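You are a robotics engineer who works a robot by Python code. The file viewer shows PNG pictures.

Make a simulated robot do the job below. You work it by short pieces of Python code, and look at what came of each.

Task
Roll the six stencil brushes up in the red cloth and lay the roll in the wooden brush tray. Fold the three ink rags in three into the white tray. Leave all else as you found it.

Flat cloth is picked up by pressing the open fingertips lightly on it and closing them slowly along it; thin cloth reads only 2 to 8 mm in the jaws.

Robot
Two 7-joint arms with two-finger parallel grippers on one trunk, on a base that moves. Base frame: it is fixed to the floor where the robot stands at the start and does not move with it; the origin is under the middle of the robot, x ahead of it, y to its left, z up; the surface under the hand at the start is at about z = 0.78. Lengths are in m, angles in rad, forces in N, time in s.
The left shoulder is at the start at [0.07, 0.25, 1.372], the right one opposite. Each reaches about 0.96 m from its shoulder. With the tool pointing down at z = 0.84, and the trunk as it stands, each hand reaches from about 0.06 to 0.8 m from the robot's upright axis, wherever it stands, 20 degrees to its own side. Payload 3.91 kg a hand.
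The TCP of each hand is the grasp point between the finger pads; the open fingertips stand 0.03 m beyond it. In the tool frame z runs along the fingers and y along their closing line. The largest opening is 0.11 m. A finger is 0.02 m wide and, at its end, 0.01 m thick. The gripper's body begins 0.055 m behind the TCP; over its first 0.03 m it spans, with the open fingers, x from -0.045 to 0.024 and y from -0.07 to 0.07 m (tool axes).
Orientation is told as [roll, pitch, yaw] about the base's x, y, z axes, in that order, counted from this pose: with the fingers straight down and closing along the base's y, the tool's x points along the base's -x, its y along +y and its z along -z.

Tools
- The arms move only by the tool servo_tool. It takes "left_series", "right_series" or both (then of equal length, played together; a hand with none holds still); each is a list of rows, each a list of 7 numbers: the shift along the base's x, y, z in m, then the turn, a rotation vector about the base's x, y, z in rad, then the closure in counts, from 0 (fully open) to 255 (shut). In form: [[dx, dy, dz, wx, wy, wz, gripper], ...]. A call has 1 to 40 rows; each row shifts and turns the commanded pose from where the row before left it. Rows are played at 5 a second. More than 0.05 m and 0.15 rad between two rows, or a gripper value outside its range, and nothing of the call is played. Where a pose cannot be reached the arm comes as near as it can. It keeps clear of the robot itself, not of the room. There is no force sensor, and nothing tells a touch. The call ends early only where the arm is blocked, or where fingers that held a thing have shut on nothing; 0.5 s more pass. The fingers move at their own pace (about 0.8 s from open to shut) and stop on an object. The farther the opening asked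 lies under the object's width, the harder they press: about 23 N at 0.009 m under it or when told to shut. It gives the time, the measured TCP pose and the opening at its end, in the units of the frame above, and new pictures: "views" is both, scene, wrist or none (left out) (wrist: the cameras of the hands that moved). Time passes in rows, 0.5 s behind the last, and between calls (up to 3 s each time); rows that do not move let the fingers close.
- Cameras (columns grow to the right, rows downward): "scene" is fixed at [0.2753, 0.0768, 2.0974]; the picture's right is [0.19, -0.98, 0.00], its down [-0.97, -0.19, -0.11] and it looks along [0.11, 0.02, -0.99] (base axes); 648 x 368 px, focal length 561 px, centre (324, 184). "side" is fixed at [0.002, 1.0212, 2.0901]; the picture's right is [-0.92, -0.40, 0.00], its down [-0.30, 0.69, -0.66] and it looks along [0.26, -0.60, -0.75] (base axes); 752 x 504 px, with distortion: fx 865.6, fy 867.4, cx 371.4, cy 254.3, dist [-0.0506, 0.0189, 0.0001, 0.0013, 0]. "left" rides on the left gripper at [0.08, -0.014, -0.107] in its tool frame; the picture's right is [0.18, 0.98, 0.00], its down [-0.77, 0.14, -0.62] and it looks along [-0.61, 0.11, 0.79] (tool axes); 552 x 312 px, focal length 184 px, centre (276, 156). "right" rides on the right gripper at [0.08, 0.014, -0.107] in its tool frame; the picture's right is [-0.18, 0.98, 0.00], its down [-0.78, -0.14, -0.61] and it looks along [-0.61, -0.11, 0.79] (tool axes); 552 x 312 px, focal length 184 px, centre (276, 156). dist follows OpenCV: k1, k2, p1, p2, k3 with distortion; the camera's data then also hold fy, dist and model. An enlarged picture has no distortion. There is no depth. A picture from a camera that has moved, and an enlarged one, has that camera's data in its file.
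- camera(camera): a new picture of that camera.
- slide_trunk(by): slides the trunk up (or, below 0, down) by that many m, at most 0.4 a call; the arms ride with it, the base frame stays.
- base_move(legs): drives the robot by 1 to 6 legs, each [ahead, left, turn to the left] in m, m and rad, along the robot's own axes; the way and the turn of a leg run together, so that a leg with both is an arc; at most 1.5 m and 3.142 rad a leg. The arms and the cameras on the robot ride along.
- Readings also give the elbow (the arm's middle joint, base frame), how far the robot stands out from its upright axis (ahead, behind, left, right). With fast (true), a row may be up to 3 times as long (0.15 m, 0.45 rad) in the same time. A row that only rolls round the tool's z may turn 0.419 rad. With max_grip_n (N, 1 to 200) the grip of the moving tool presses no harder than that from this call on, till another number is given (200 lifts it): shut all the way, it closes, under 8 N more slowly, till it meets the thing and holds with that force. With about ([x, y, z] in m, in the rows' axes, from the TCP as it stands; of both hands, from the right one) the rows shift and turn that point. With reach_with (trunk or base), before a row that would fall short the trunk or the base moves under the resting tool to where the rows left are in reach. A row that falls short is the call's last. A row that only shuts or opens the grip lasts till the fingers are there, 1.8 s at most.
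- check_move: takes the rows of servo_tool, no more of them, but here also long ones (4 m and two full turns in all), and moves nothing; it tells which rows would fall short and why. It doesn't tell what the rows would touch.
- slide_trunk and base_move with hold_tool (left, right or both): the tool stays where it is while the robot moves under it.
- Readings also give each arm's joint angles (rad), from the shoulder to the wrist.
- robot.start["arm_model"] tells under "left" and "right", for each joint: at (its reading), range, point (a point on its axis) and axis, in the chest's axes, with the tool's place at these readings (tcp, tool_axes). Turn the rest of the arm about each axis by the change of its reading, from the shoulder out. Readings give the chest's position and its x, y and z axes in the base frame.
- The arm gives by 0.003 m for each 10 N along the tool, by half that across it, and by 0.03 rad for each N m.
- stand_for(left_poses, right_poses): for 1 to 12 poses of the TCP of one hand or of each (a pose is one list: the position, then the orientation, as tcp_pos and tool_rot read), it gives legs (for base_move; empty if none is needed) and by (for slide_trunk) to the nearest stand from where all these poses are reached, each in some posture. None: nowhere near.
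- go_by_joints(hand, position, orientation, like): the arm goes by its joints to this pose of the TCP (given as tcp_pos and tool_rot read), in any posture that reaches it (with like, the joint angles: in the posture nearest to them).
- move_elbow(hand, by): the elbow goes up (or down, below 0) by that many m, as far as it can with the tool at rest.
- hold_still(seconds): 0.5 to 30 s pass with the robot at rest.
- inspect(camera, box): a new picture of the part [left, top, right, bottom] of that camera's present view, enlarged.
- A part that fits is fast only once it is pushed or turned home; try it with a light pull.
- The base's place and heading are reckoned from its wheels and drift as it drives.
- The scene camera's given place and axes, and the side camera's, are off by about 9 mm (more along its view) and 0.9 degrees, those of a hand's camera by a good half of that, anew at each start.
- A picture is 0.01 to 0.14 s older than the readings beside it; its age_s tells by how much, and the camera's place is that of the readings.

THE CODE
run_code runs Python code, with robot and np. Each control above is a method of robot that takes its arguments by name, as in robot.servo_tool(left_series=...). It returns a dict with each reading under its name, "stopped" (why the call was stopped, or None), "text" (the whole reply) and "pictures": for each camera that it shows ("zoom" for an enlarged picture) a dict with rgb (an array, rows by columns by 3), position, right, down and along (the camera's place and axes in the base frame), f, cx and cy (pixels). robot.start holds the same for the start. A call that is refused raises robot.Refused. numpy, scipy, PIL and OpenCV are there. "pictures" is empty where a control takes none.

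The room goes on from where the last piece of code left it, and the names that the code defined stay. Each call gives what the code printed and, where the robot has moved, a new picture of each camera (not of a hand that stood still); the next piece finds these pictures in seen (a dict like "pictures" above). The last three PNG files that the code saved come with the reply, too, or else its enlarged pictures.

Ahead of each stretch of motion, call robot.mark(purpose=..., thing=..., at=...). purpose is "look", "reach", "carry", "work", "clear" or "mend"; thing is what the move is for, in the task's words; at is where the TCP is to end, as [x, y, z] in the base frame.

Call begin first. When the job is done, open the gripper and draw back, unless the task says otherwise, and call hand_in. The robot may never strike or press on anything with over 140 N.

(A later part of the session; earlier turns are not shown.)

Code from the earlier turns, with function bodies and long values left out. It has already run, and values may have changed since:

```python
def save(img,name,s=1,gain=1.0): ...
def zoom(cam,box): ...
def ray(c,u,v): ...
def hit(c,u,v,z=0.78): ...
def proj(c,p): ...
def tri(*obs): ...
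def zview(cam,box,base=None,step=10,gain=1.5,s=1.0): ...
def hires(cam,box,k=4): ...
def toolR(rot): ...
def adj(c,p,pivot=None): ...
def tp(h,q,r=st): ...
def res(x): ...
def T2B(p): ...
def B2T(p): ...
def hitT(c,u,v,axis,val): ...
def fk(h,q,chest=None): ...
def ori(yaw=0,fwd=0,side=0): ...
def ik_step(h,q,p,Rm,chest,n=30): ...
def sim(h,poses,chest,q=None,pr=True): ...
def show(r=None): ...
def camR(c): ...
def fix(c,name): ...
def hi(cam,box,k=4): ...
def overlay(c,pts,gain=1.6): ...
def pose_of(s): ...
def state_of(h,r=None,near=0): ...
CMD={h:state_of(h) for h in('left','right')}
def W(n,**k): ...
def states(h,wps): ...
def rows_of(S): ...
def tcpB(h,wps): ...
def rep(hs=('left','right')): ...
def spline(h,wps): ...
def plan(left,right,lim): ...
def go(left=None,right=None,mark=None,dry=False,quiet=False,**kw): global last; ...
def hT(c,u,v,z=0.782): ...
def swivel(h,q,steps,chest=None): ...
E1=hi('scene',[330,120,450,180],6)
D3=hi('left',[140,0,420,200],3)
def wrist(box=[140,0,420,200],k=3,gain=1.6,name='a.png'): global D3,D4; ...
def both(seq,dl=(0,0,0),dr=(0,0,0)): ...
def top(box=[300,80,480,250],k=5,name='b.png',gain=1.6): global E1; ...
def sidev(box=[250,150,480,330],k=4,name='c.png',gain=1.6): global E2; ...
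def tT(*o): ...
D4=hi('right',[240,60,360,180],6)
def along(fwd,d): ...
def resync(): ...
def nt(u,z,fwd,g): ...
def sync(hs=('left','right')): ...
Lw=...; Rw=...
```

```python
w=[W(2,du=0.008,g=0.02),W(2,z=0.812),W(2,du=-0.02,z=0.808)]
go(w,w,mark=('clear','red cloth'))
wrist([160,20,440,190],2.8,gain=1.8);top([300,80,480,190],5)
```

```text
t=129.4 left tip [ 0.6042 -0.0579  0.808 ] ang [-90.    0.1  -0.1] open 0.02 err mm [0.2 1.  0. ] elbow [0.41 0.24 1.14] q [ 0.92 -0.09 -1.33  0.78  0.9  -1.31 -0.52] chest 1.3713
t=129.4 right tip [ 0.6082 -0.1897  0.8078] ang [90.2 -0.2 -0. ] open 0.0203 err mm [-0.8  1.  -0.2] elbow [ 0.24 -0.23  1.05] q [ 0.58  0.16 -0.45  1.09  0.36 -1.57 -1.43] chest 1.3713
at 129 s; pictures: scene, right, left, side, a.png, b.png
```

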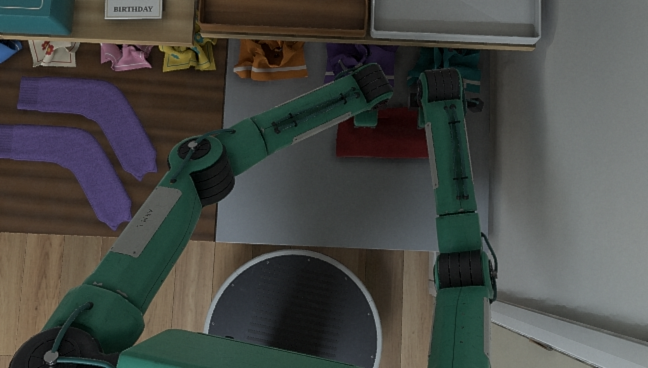

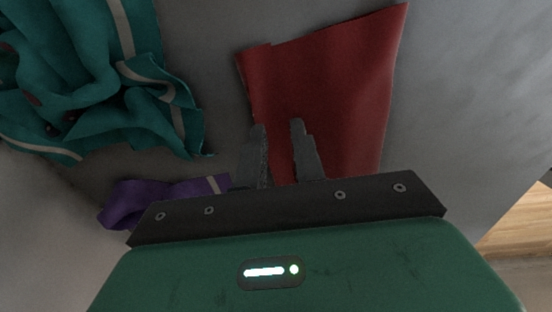

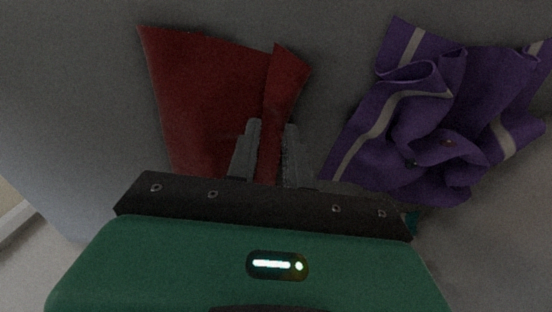

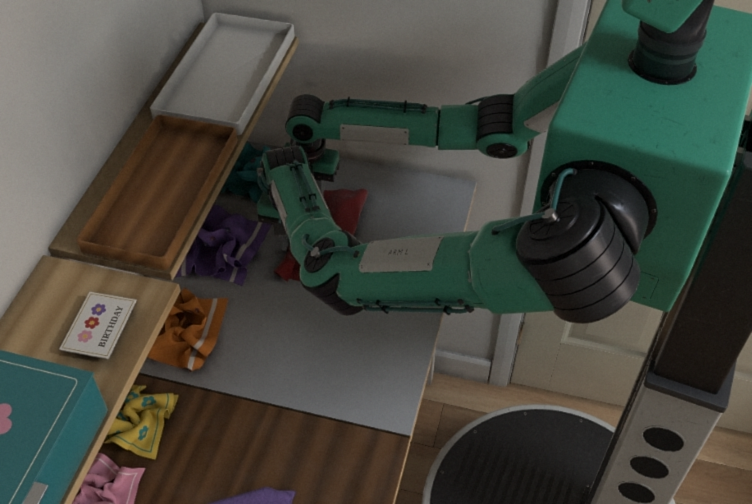

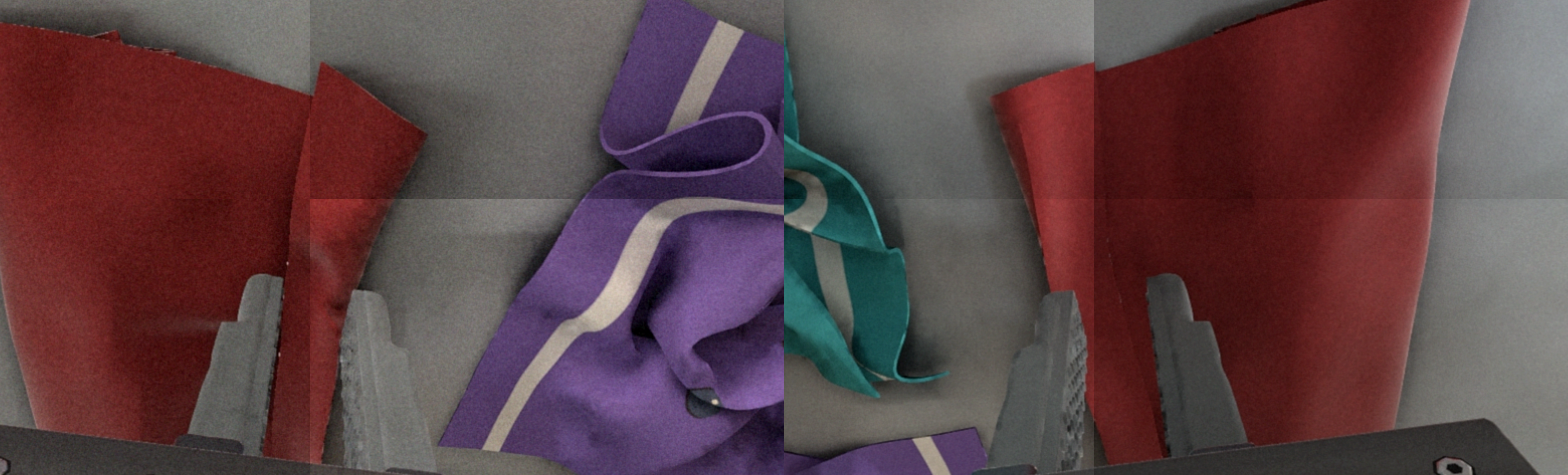

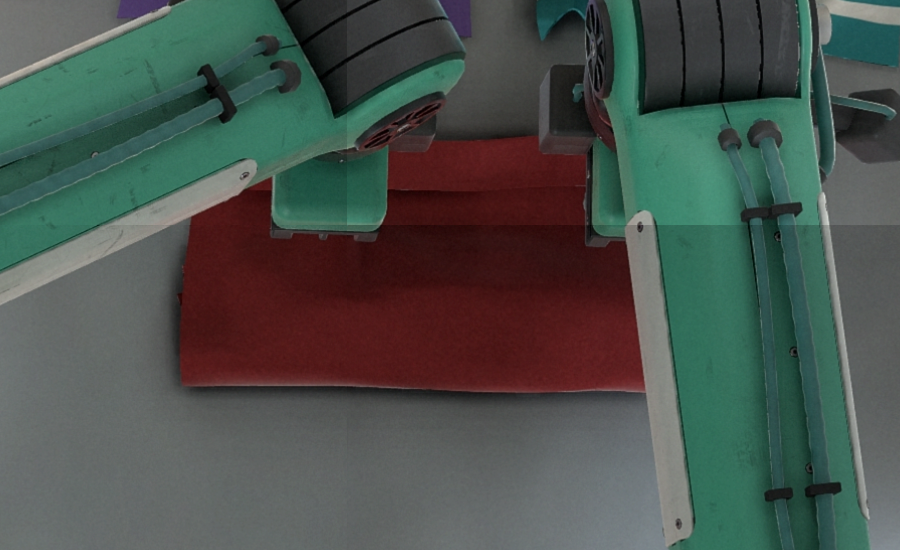

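```python
fL=hT(D3,292,260,0.785);fR=hT(D4,1103-784,260,0.785);print(fL,hT(D3,362,260,0.785),fR,hT(D4,1040-784,250,0.785))
sync()
Lw=[W(2,u=fL[0]-0.002,z=0.797,g=0.012),W(3,z=0.7812),W(8,du=0.022,g=0.056,z=0.781),W(2,z=0.805,du=-0.012)]
Rw=[W(2,u=fR[0]-0.002,z=0.797,g=0.012),W(3,z=0.7802),W(8,du=0.022,g=0.056,z=0.780),W(2,z=0.805,du=-0.012)]
go(Lw,Rw,mark=('work','red cloth'))
wrist([160,20,440,190],2.8,gain=1.8);top([300,80,480,190],5)
```

```text
[ 0.5963 -0.0536  0.785 ] [ 0.6195 -0.0495  0.785 ] [ 0.6117 -0.1963  0.785 ] [ 0.6313 -0.2033  0.785 ]
t=132.9 left tip [ 0.605  -0.0575  0.8046] ang [-90.1   0.1  -0. ] open 0.0568 err mm [ 0.7  0.3 -0.4] elbow [0.41 0.24 1.14] q [ 0.93 -0.1  -1.34  0.76  0.91 -1.3  -0.53] chest 1.3725
t=132.9 right tip [ 0.6204 -0.1897  0.8054] ang [90.   0.2  0. ] open 0.0563 err mm [0.7 0.  0.4] elbow [ 0.25 -0.23  1.06] q [ 0.61  0.14 -0.45  1.03  0.36 -1.54 -1.44] chest 1.3725
at 133 s; pictures: scene, right, left, side, a.png, b.png
```

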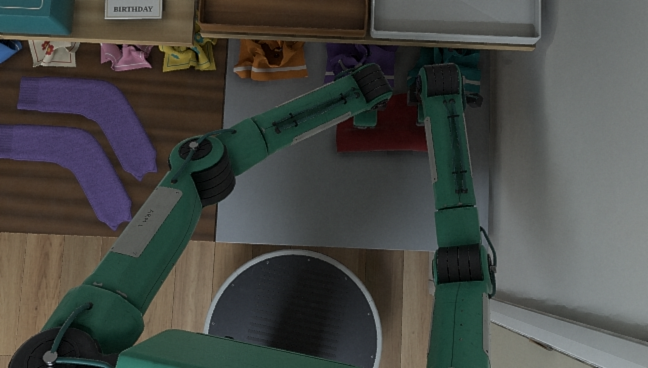

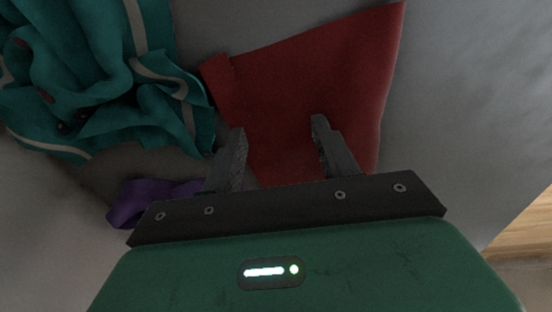

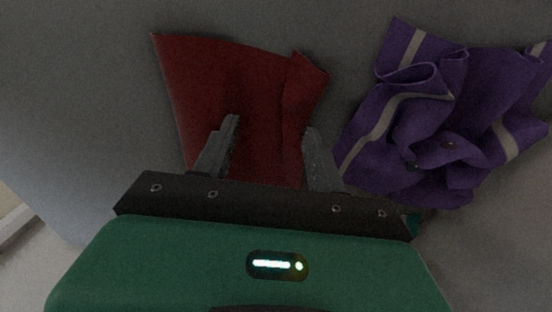

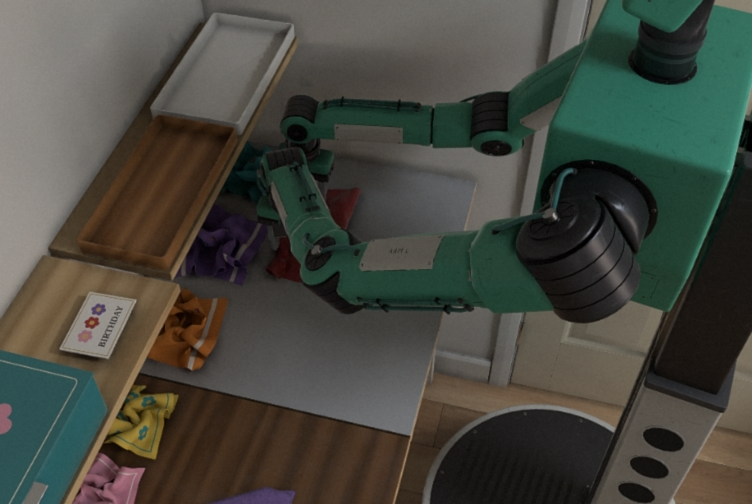

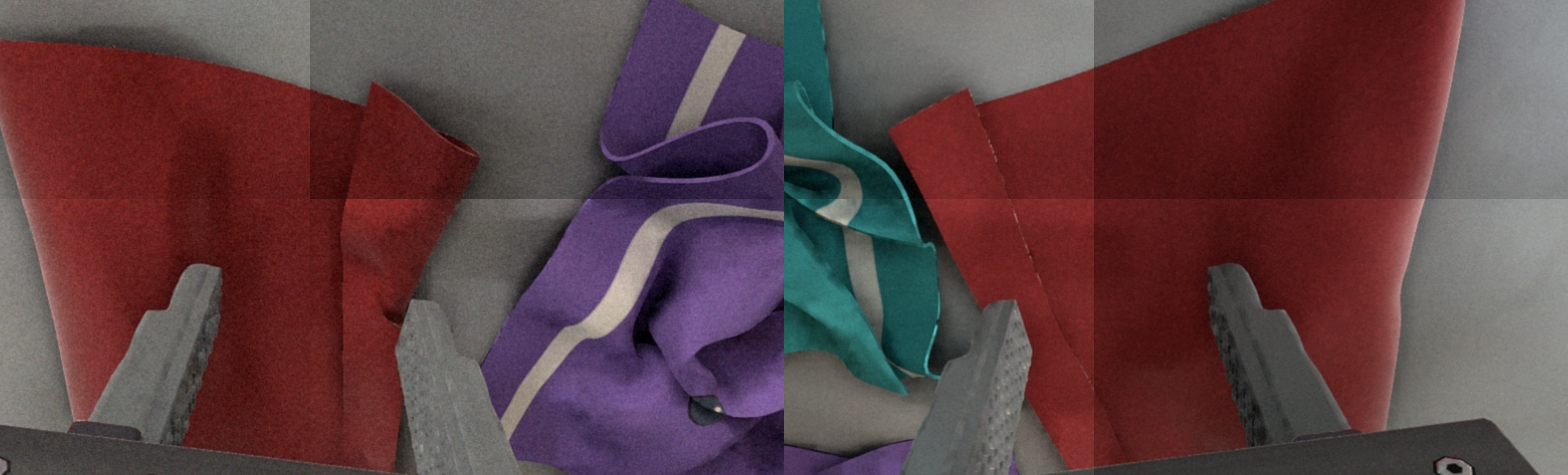

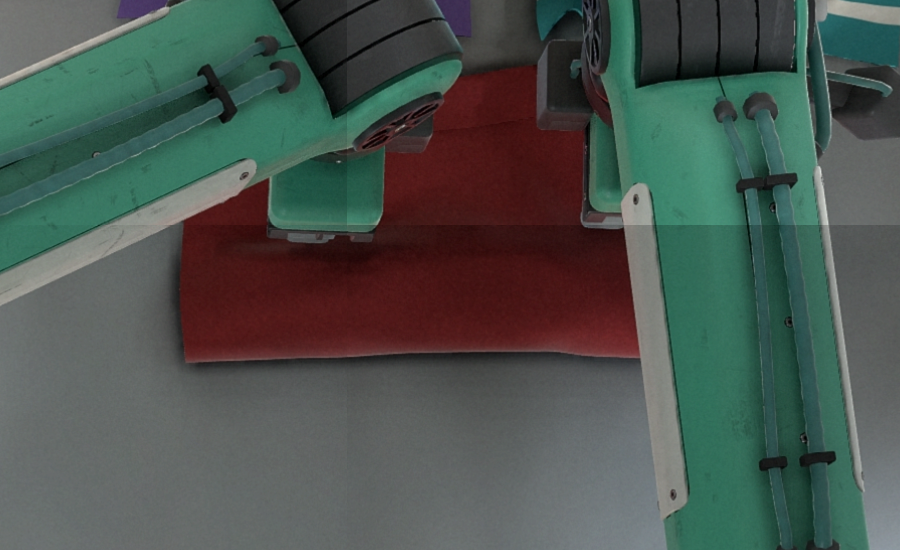

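```python
Lw=[W(1,z=0.822),W(3,u=0.545,v=-0.066,z=0.83,g=0.082)]
Rw=[W(1,z=0.822),W(3,u=0.553,v=-0.183,z=0.83,g=0.082)]
go(Lw,Rw,mark=('reach','roll of brushes'))
wrist([160,20,440,190],2.8,gain=1.8);top([300,80,480,190],5);sidev([250,170,420,320],5,gain=2)
```

```text
t=134.1 left tip [ 0.5453 -0.066   0.8305] ang [-89.7   0.2   0.1] open 0.0815 err mm [ 0.3 -0.   0.5] elbow [0.41 0.27 1.13] q [ 0.9  -0.02 -1.38  1.07  0.88 -1.41 -0.32] chest 1.3714
t=134.1 right tip [ 0.5533 -0.1832  0.8301] ang [90.1  0.2  0.1] open 0.082 err mm [ 0.3 -0.2  0.1] elbow [ 0.19 -0.25  1.02] q [ 0.44  0.22 -0.44  1.38  0.37 -1.69 -1.36] chest 1.3714
at 134 s; pictures: scene, right, left, side, a.png, b.png, c.png
```

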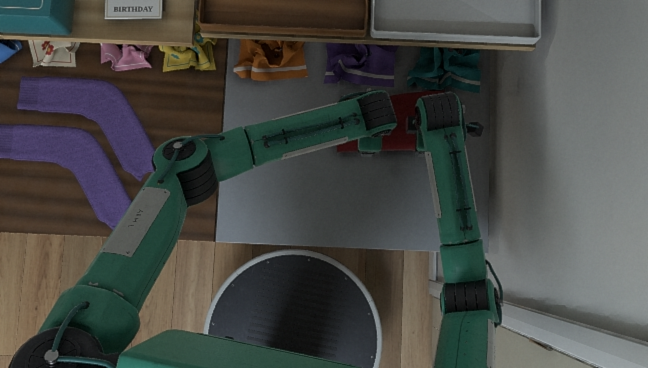

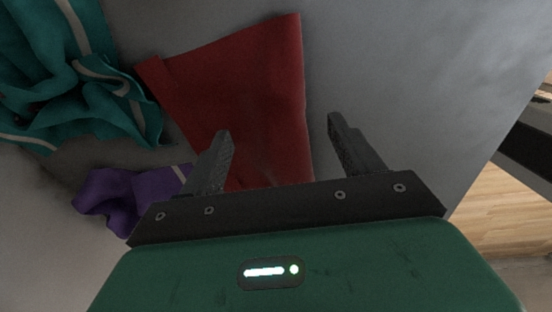

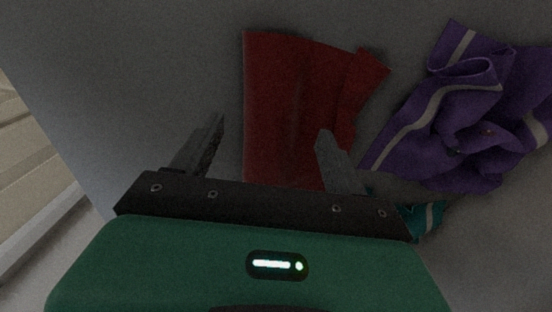

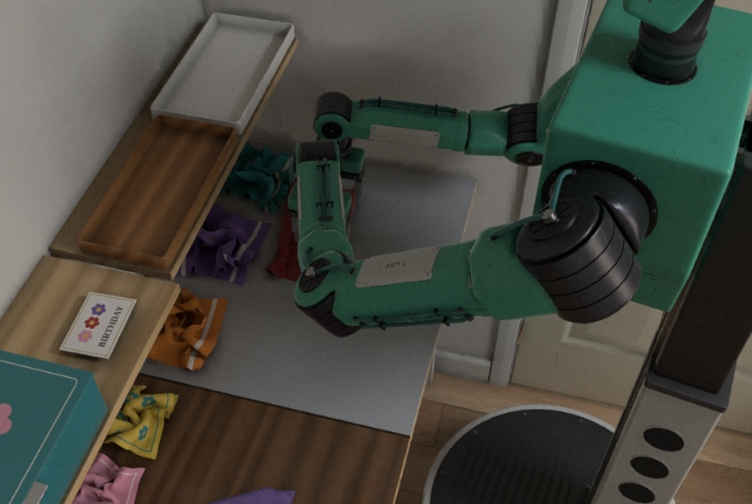

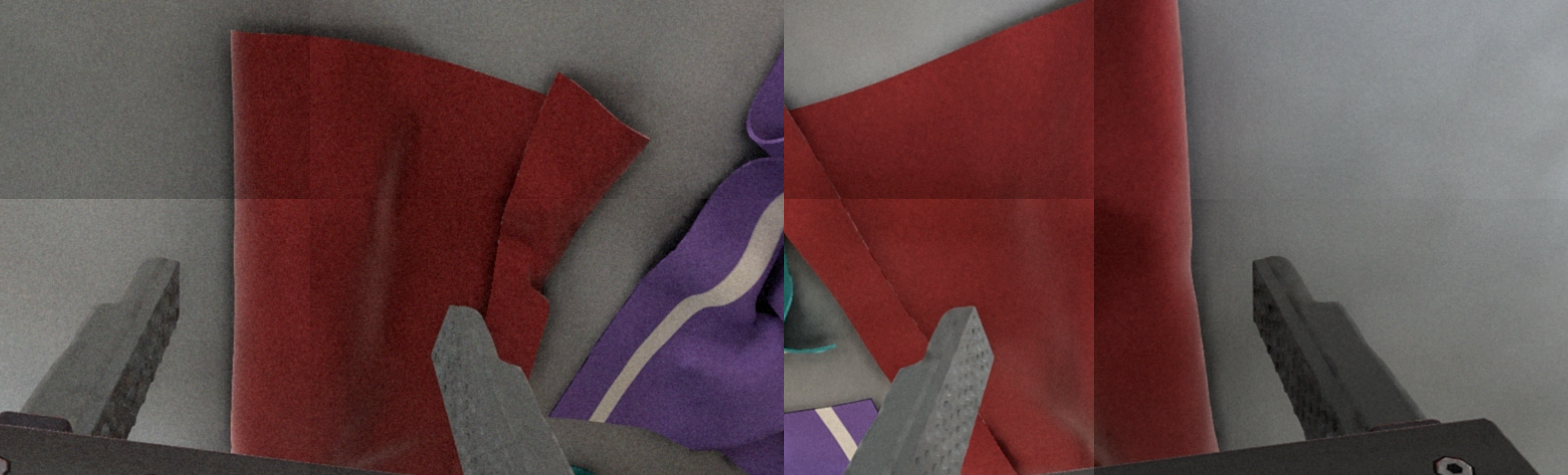

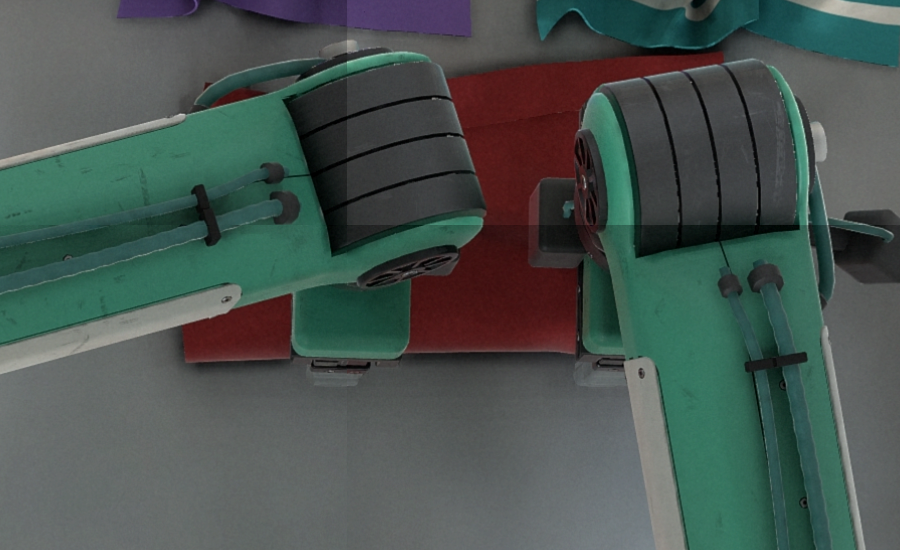

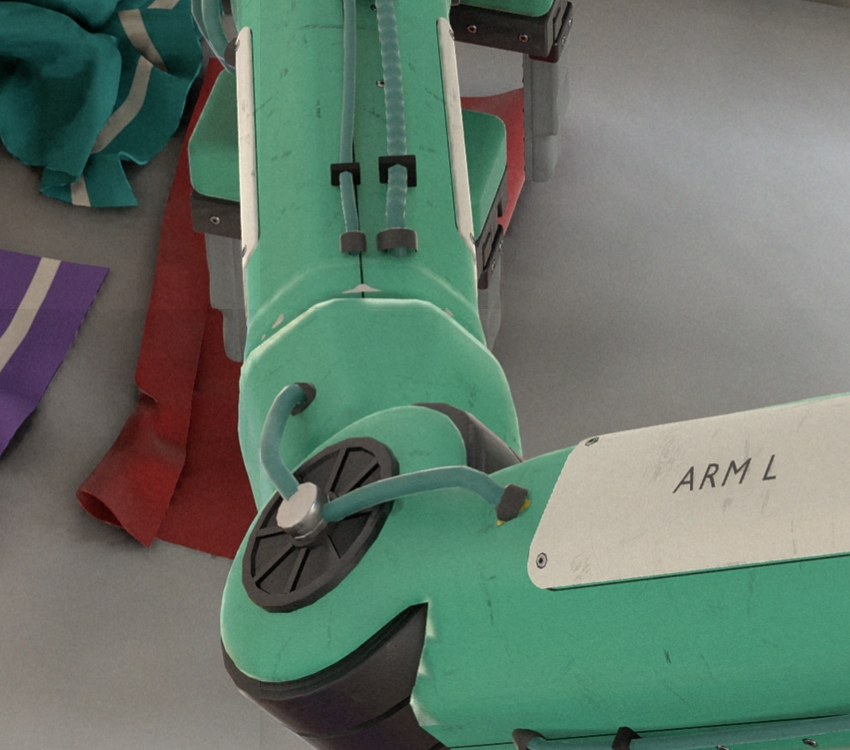

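```python
sync()
Lw=[W(4,z=0.785),W(6,g=0.04,du=0.002),W(1,g=0)]
Rw=[W(4,z=0.784),W(6,g=0.04,du=-0.001),W(1,g=0)]
go(Lw,Rw,mark=('reach','roll of brushes'),max_grip_n=6)
wrist([160,20,440,190],2.8,gain=1.8);top([300,80,480,190],5)
```

```text
t=139.9 left tip [ 0.5468 -0.0658  0.7847] ang [-89.7   0.   -0.1] open 0.0352 err mm [-0.5  0.3 -0.3] elbow [0.39 0.26 1.11] q [ 0.85 -0.06 -1.39  0.92  0.86 -1.31 -0.39] chest 1.3724
t=139.9 right tip [ 0.5521 -0.1823  0.7845] ang [90.2  0.2  0.2] open 0.0345 err mm [-0.3  0.9  0.5] elbow [ 0.18 -0.24  1.02] q [ 0.42  0.2  -0.44  1.27  0.35 -1.58 -1.4 ] chest 1.3724
at 142 s; pictures: scene, right, left, side, a.png, b.png
```

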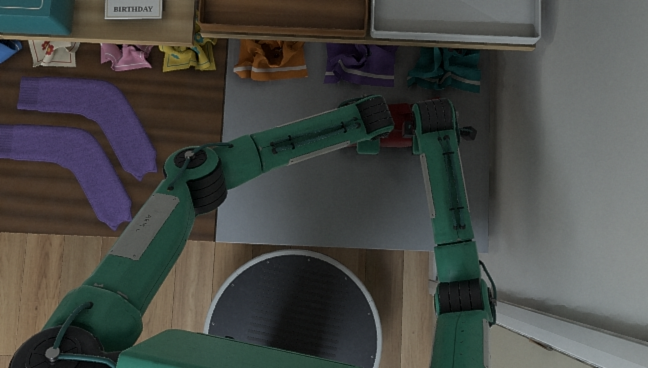

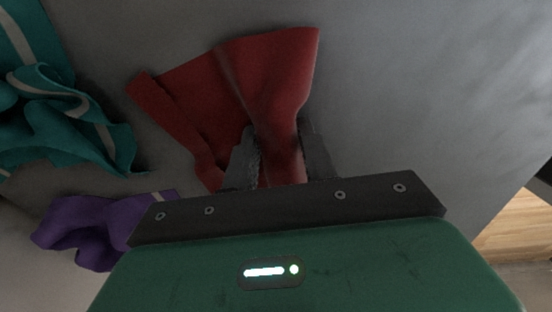

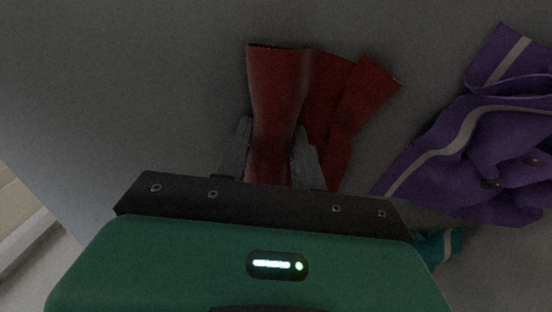

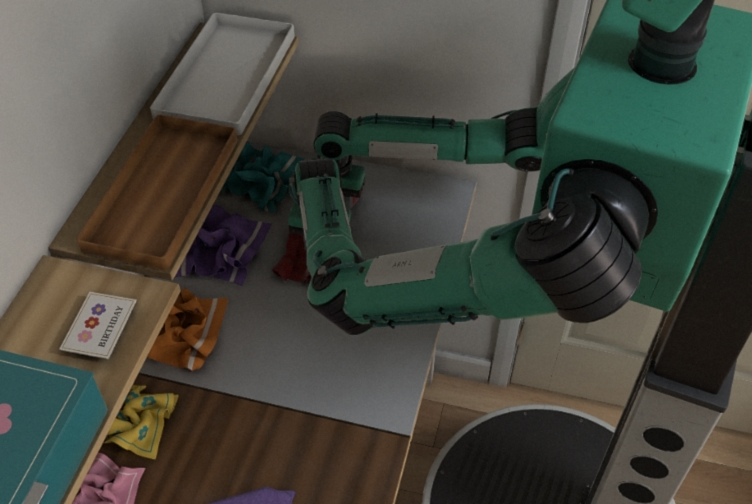

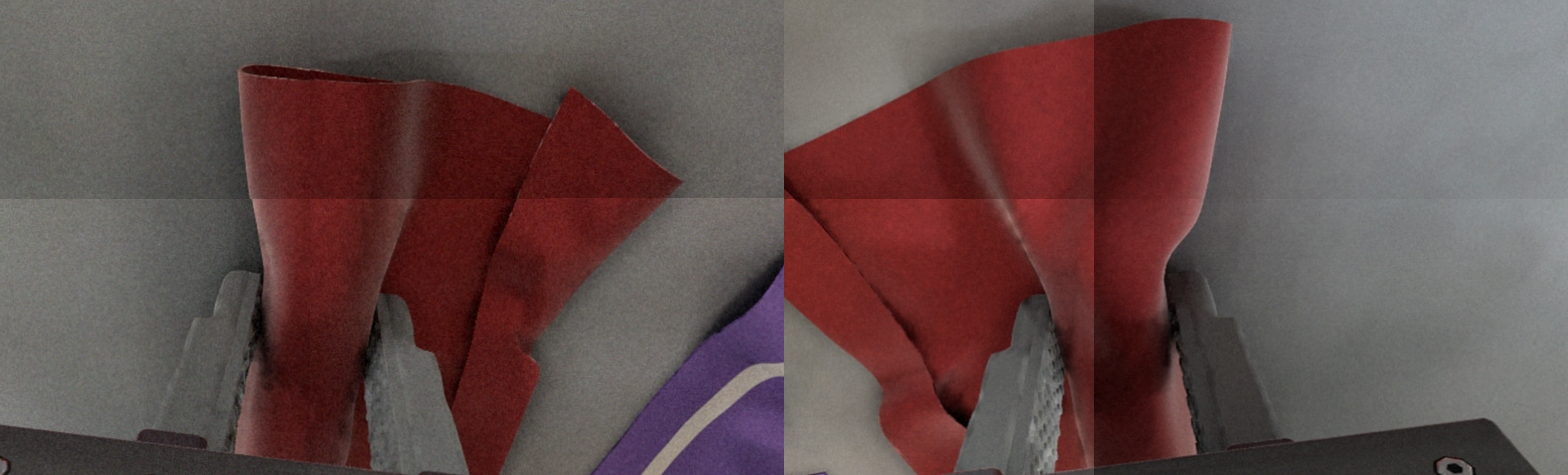

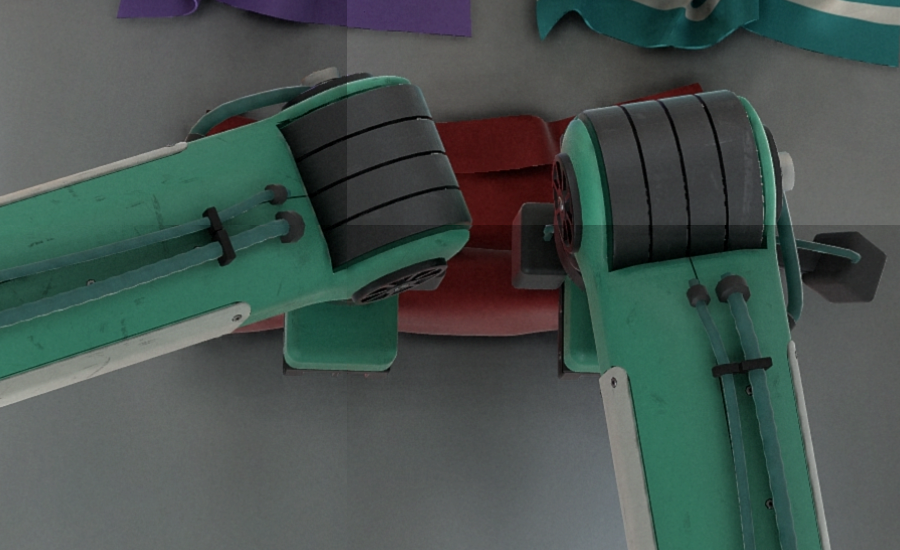

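```python
w=[W(3,dz=0.03,du=-0.012,fwd=4),W(7,dz=0.10,du=-0.035,dv=0.10,fwd=30)]
go(w,w,mark=('carry','roll of brushes'))
wrist([160,0,440,190],2.8,gain=1.8);top([250,80,450,190],5);sidev([230,150,420,340],5,gain=2)
```

```text
t=143.9 left tip [ 0.5243 -0.0477  0.8445] ang [-89.9  10.4   0.1] open 0.0095 err mm [ 24.  -81.7 -70.5] elbow [0.41 0.31 1.12] q [ 0.88  0.08 -1.46  1.33  0.7  -1.43 -0.13] chest 1.3719
t=143.9 right tip [ 0.53   -0.164   0.8442] ang [90.  10.5 -0. ] open 0.0123 err mm [ 24.7 -80.8 -69.8] elbow [ 0.13 -0.26  1.  ] q [ 0.3   0.26 -0.44  1.62  0.3  -1.6  -1.3 ] chest 1.3719
clock: 143.9
left_tcp_pos: [0.5197, 0.0381, 0.874]
left_tool_rot: [0.182, 0.002, -1.403]
left_opening: 0.0095
left_joint angles: [0.878, 0.082, -1.456, 1.332, 0.702, -1.429, -0.126]
left_elbow: [0.3531, 0.376, 1.1179]
right_tcp_pos: [0.5444, -0.0756, 0.8737]
right_tool_rot: [-0.183, 0.0, 1.735]
right_opening: 0.0123
right_joint angles: [0.295, 0.257, -0.436, 1.618, 0.305, -1.599, -1.3]
right_elbow: [0.172, -0.2301, 1.005]
left joints allow a turn about the tool's z of: [2.793, -2.618]
right joints allow a turn about the tool's z of: [1.745, -2.269]
trunk travel left (down, up): [-0.807, 0.133]
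robot x, y, heading: [-0.0237, 0.1138, -0.003]
stands out: [0.62, 0.29, 0.34, 0.42]
chest position: [-0.0225, 0.113, 1.3719]
chest axes: [[1.0, -0.0032, -0.0035], [0.0032, 1.0, 0.0006], [0.0035, -0.0006, 1.0]]
stopped in row 5 (left hand): the held thing left the tool; the commanded pose is now the measured one
Traceback (most recent call last):
  File "code58", line 2, in <module>
    go(w,w,mark=('carry','roll of brushes'))
    ~~^^^^^^^^^^^^^^^^^^^^^^^^^^^^^^^^^^^^^^
  File "code18", line 56, in go
    if last['stopped']: print(last['text']); raise RuntimeError('stopped: '+str(last['stopped']))
                                             ^^^^^^^^^^^^^^^^^^^^^^^^^^^^^^^^^^^^^^^^^^^^^^^^^^^^
RuntimeError: stopped: stopped in row 5 (left hand): the held thing left the tool; the commanded pose is now the measured one
at 144 s; pictures: scene, right, left, side
```

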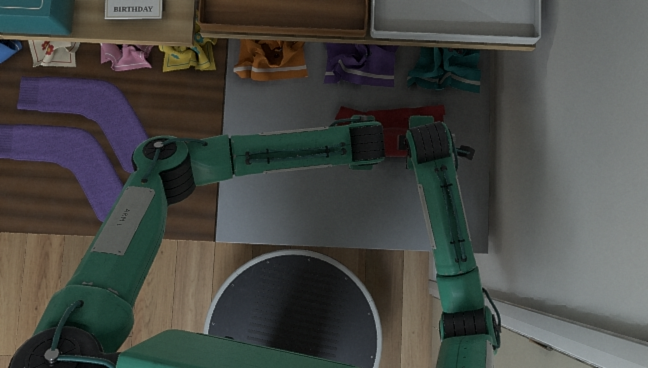

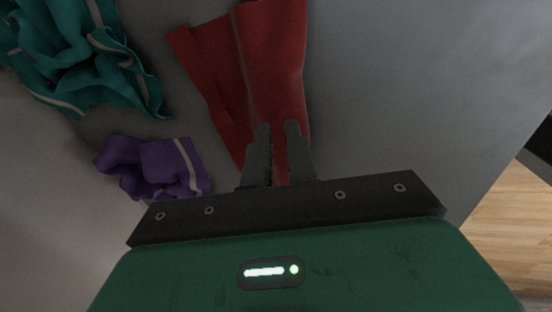

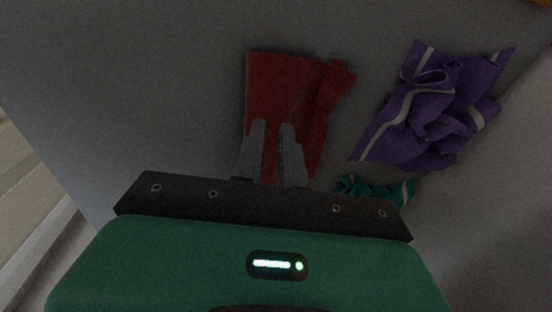

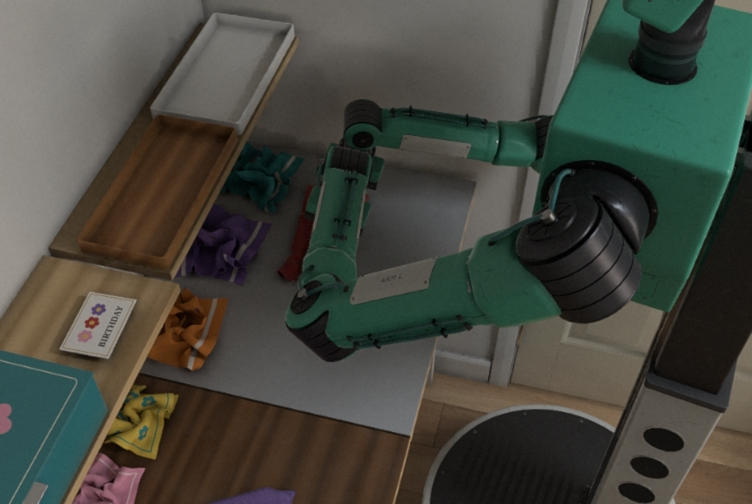

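```python
resync();print(CMD)
wrist([160,0,440,190],2.8,gain=1.8);top([300,80,480,190],5);sidev([230,150,420,340],5,gain=2)
```

```text
{'left': array([  0.5243,  -0.0477,   0.8445, -89.8632,  10.4275,   0.1417,   0.    ]), 'right': array([ 0.53  , -0.164 ,  0.8442, 89.9551, 10.4851, -0.0083,  0.    ])}
at 144 s; pictures: a.png, b.png, c.png
```

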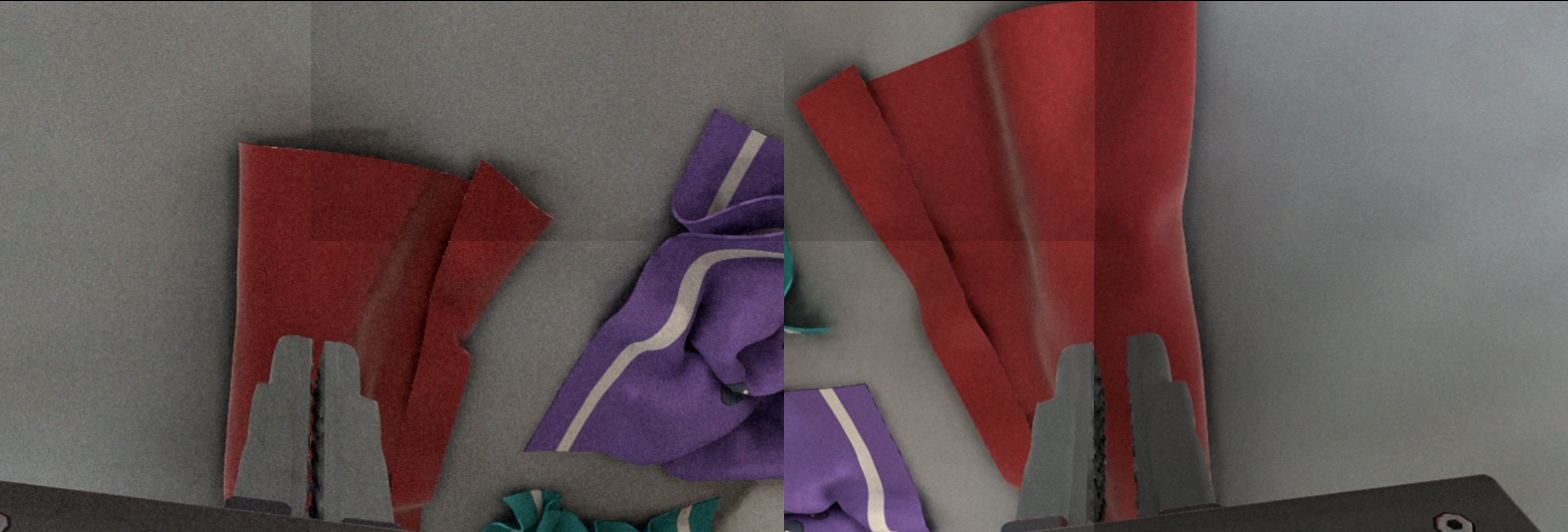

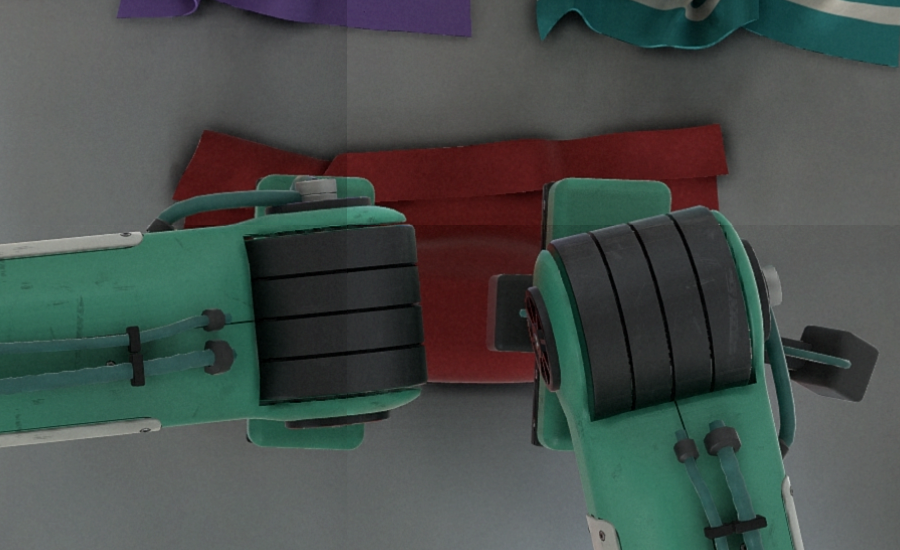

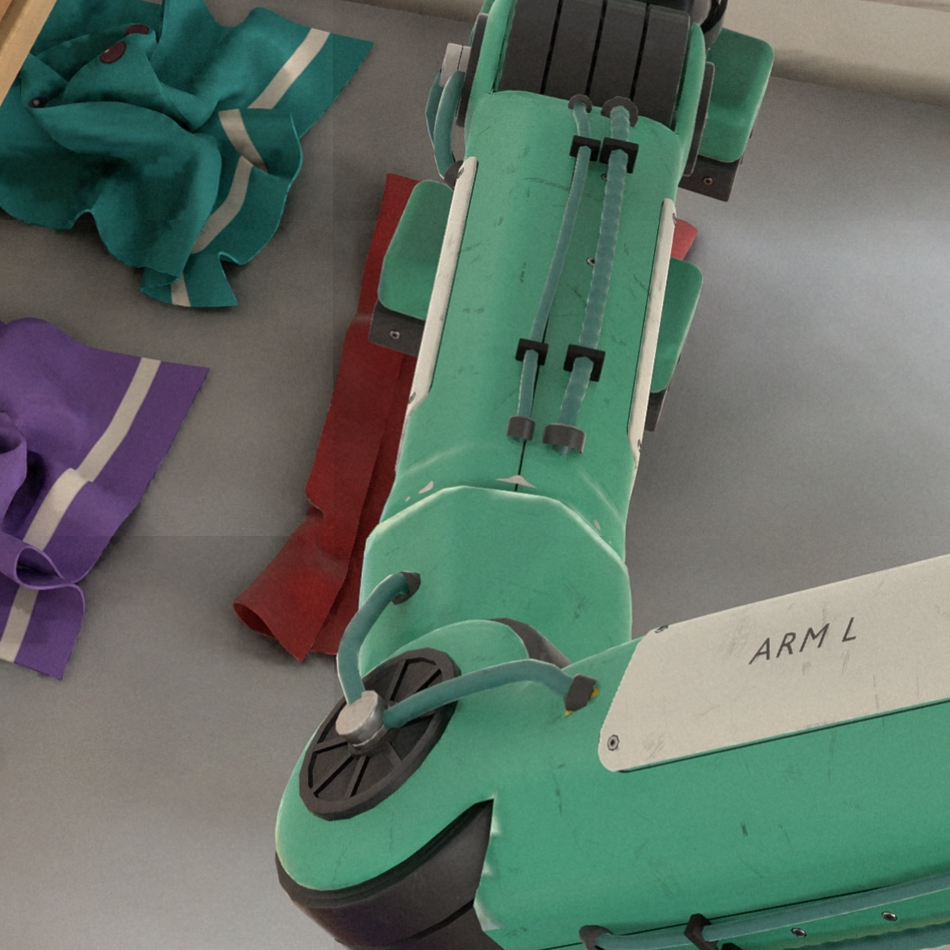

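```python
for n,uv in dict(cornerL=(552,218),freeL=(482,160),foldL1=(505,278),foldL2=(462,342),nearL=(240,143),ridge=(372,310)).items(): print(n,hT(D3,*uv,0.786))
for n,uv in dict(cornerR=(797,100),freeR=(854,66),foldR1=(850,185),foldR2=(912,280),nearR=(1195,10),ridge=(1035,290)).items(): print(n,hT(D4,uv[0]-784,uv[1],0.786))
for n,uv in dict(cL=(205,131),f1=(260,147),f2=(330,162),m=(450,148),f3=(650,131),cR=(720,125),near=(470,383)).items(): print(n,hT(E1,*uv,0.784))
Lw=[W(12,p=[0.612,-0.017,0.812],yaw=0,fwd=8,side=0,g=0.034)]
Rw=[W(12,p=[0.630,-0.222,0.812],yaw=0,fwd=8,side=0,g=0.034)]
go(Lw,Rw,dry=True)
```

```text
cornerL [ 0.6251 -0.0086  0.786 ]
freeL [0.5877 0.0069 0.786 ]
foldL1 [ 0.6154 -0.0344  0.786 ]
foldL2 [ 0.607  -0.0656  0.786 ]
nearL [ 0.5019 -0.0004  0.786 ]
ridge [ 0.5608 -0.0541  0.786 ]
cornerR [ 0.6414 -0.2442  0.786 ]
freeR [ 0.6148 -0.2494  0.786 ]
foldR1 [ 0.6357 -0.2157  0.786 ]
foldR2 [ 0.6268 -0.1773  0.786 ]
nearR [ 0.504  -0.2435  0.786 ]
ridge [ 0.574  -0.1675  0.786 ]
cL [ 0.625  -0.0032  0.784 ]
f1 [ 0.6182 -0.0297  0.784 ]
f2 [ 0.6121 -0.0634  0.784 ]
m [ 0.621  -0.1205  0.784 ]
f3 [ 0.6329 -0.2159  0.784 ]
cR [ 0.6371 -0.2493  0.784 ]
near [ 0.5076 -0.1325  0.784 ]
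CHECK: 14 rows every row is in reach {'left': (array([ 0.75, -0.  , -1.06,  1.01,  0.52, -1.39,  1.03]), np.float64(0.0), np.float64(0.286)), 'right': (array([ 0.52, -0.04,  0.01,  1.1 , -0.02, -1.48, -0.16]), np.float64(0.0), np.float64(-0.253))}
at 144 s; pictures: scene, right, left, side
```

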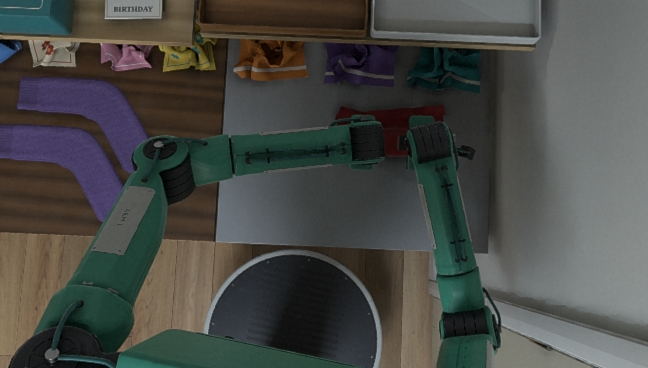

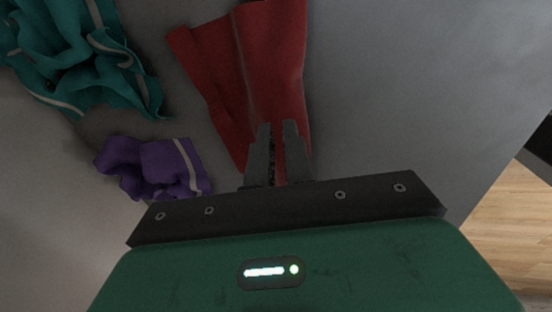

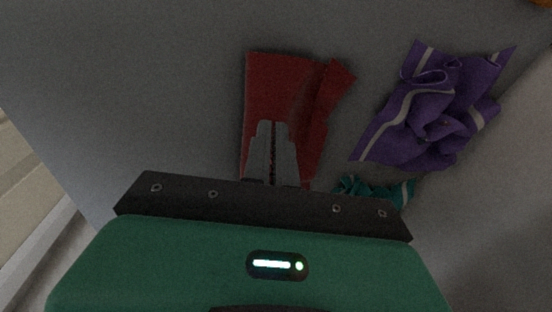

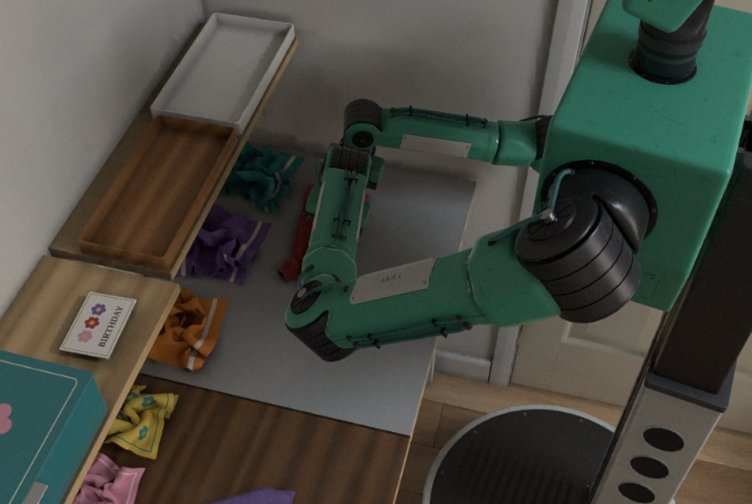

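```python
Lw=[W(4,u=0.555,v=-0.02,z=0.84,yaw=-70,g=0.02,side=0),W(8,p=[0.612,-0.028,0.808],yaw=0,fwd=6,g=0.034)]
Rw=[W(4,u=0.565,v=-0.205,z=0.84,yaw=70,g=0.02,side=0),W(8,p=[0.632,-0.222,0.808],yaw=0,fwd=6,g=0.034)]
go(Lw,Rw,mark=('mend','red cloth'),max_grip_n=25)
wrist([160,20,400,190],3.3,gain=1.8);top([300,80,480,190],5)
```

```text
t=147.6 left tip [ 0.6123 -0.0281  0.8075] ang [-0.1  6.  -0.2] open 0.0335 err mm [ 0.3 -0.1 -0.5] elbow [0.38 0.27 1.09] q [ 0.76 -0.04 -1.04  0.96  0.53 -1.39  1.  ] chest 1.3724
t=147.6 right tip [ 0.6325 -0.2217  0.8078] ang [-0.1  5.9  0.1] open 0.0333 err mm [ 0.5  0.3 -0.2] elbow [ 0.24 -0.17  1.04] q [ 0.54 -0.02 -0.02  1.06  0.01 -1.49 -0.14] chest 1.3724
at 148 s; pictures: scene, right, left, side, a.png, b.png
```

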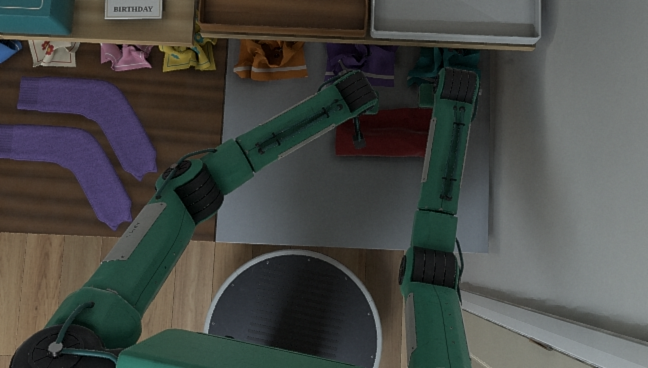

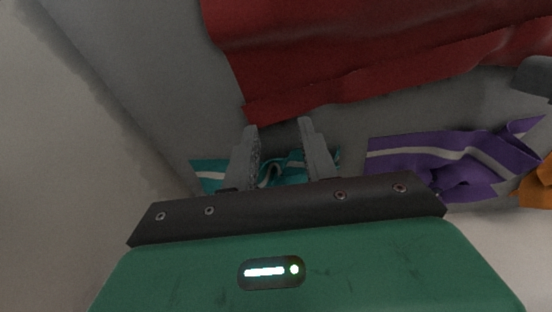

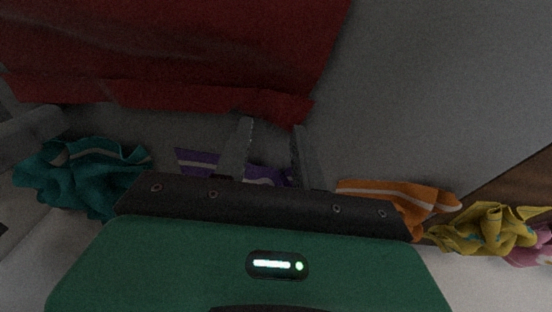

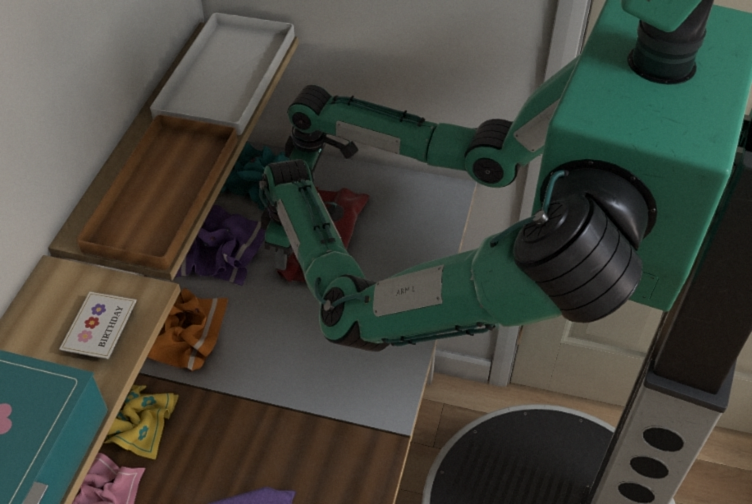

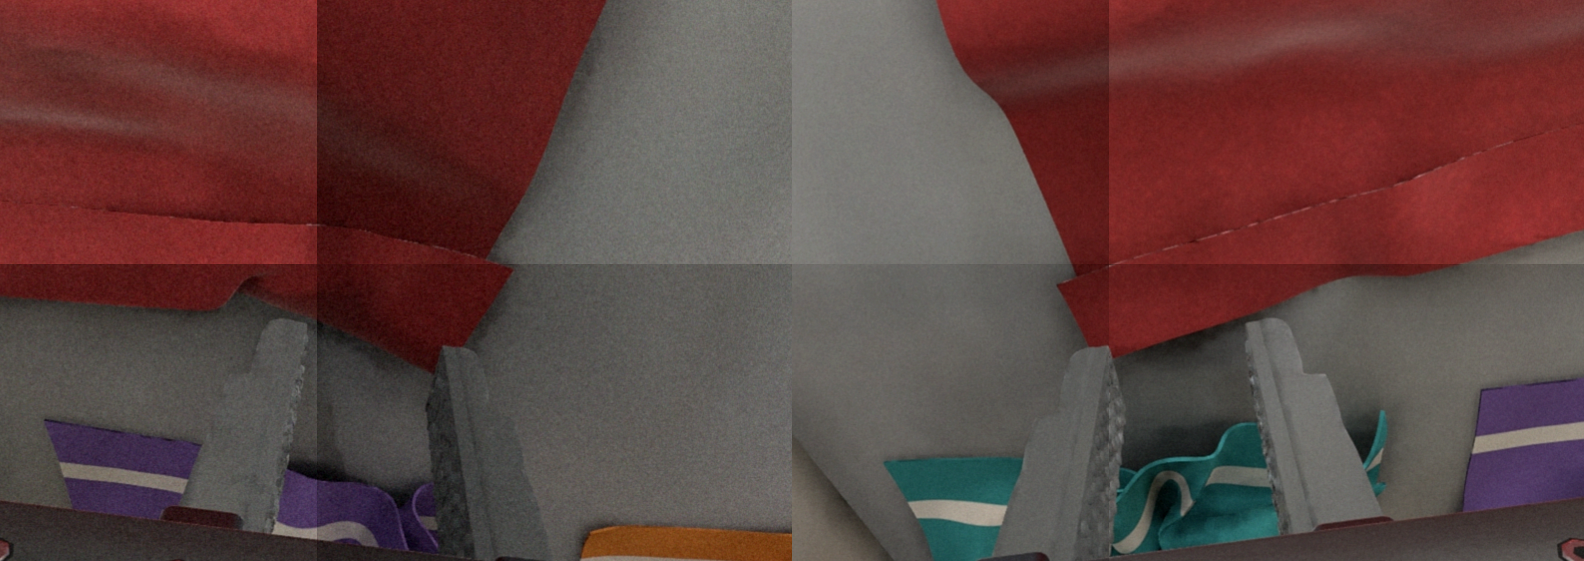

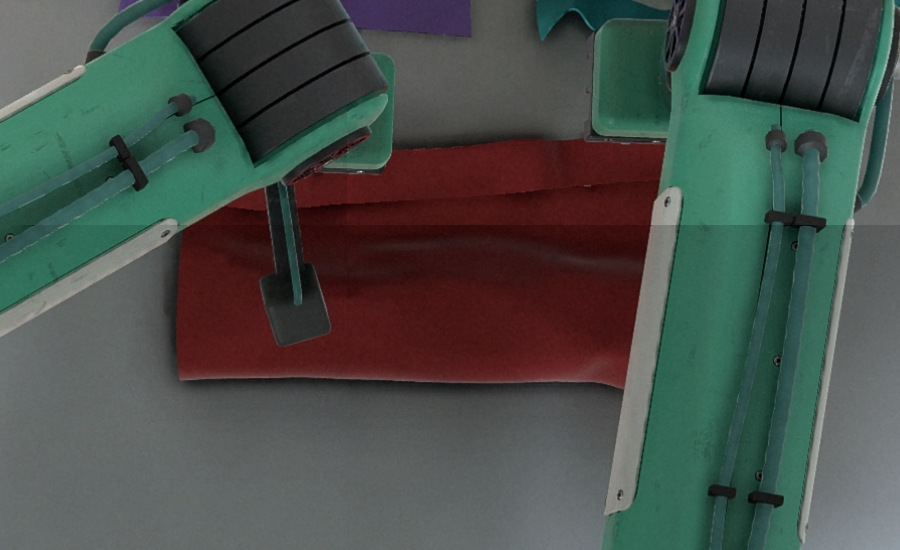

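```python
a=[hT(D3,300,310,0.784),hT(D3,435,373,0.786)];b=[hT(D4,1105-792,358,0.784),hT(D4,1250-792,310,0.784)];print(a,b)
sync()
def pleat(u,v,z,dv,fwd=0,g0=0.034):
    return [W(2,u=u,v=v,z=z+0.007,fwd=fwd),W(2,z=z),W(6,dv=dv,g=0.008,dz=0.0003),W(1,g=0)]
go(pleat(a[0][0]-0.003,-0.030,0.781,-0.008),pleat(b[1][0]-0.003,-0.220,0.780,0.008),mark=('mend','red cloth'))
wrist([160,20,400,190],3.3,gain=1.8)
```

```text
[array([ 0.6141, -0.0489,  0.784 ]), array([ 0.6274, -0.0059,  0.786 ])] [array([ 0.6418, -0.2467,  0.784 ]), array([ 0.6336, -0.2022,  0.784 ])]
t=155.9 left tip [ 0.6113 -0.0391  0.7835] ang [-0.1  0.2  0.2] open 0.002 err mm [ 0.2 -1.1  2.2] elbow [0.38 0.23 1.1 ] q [ 0.79 -0.14 -1.01  0.71  0.6  -1.34  0.9 ] chest 1.3725
t=155.9 right tip [ 0.6302 -0.2121  0.7817] ang [-0.2 -0.2 -0.1] open 0.0022 err mm [-0.3 -0.1  1.4] elbow [ 0.26 -0.17  1.06] q [ 0.61 -0.04 -0.04  0.88 -0.01 -1.48 -0.11] chest 1.3725
at 156 s; pictures: scene, right, left, side, a.png
```

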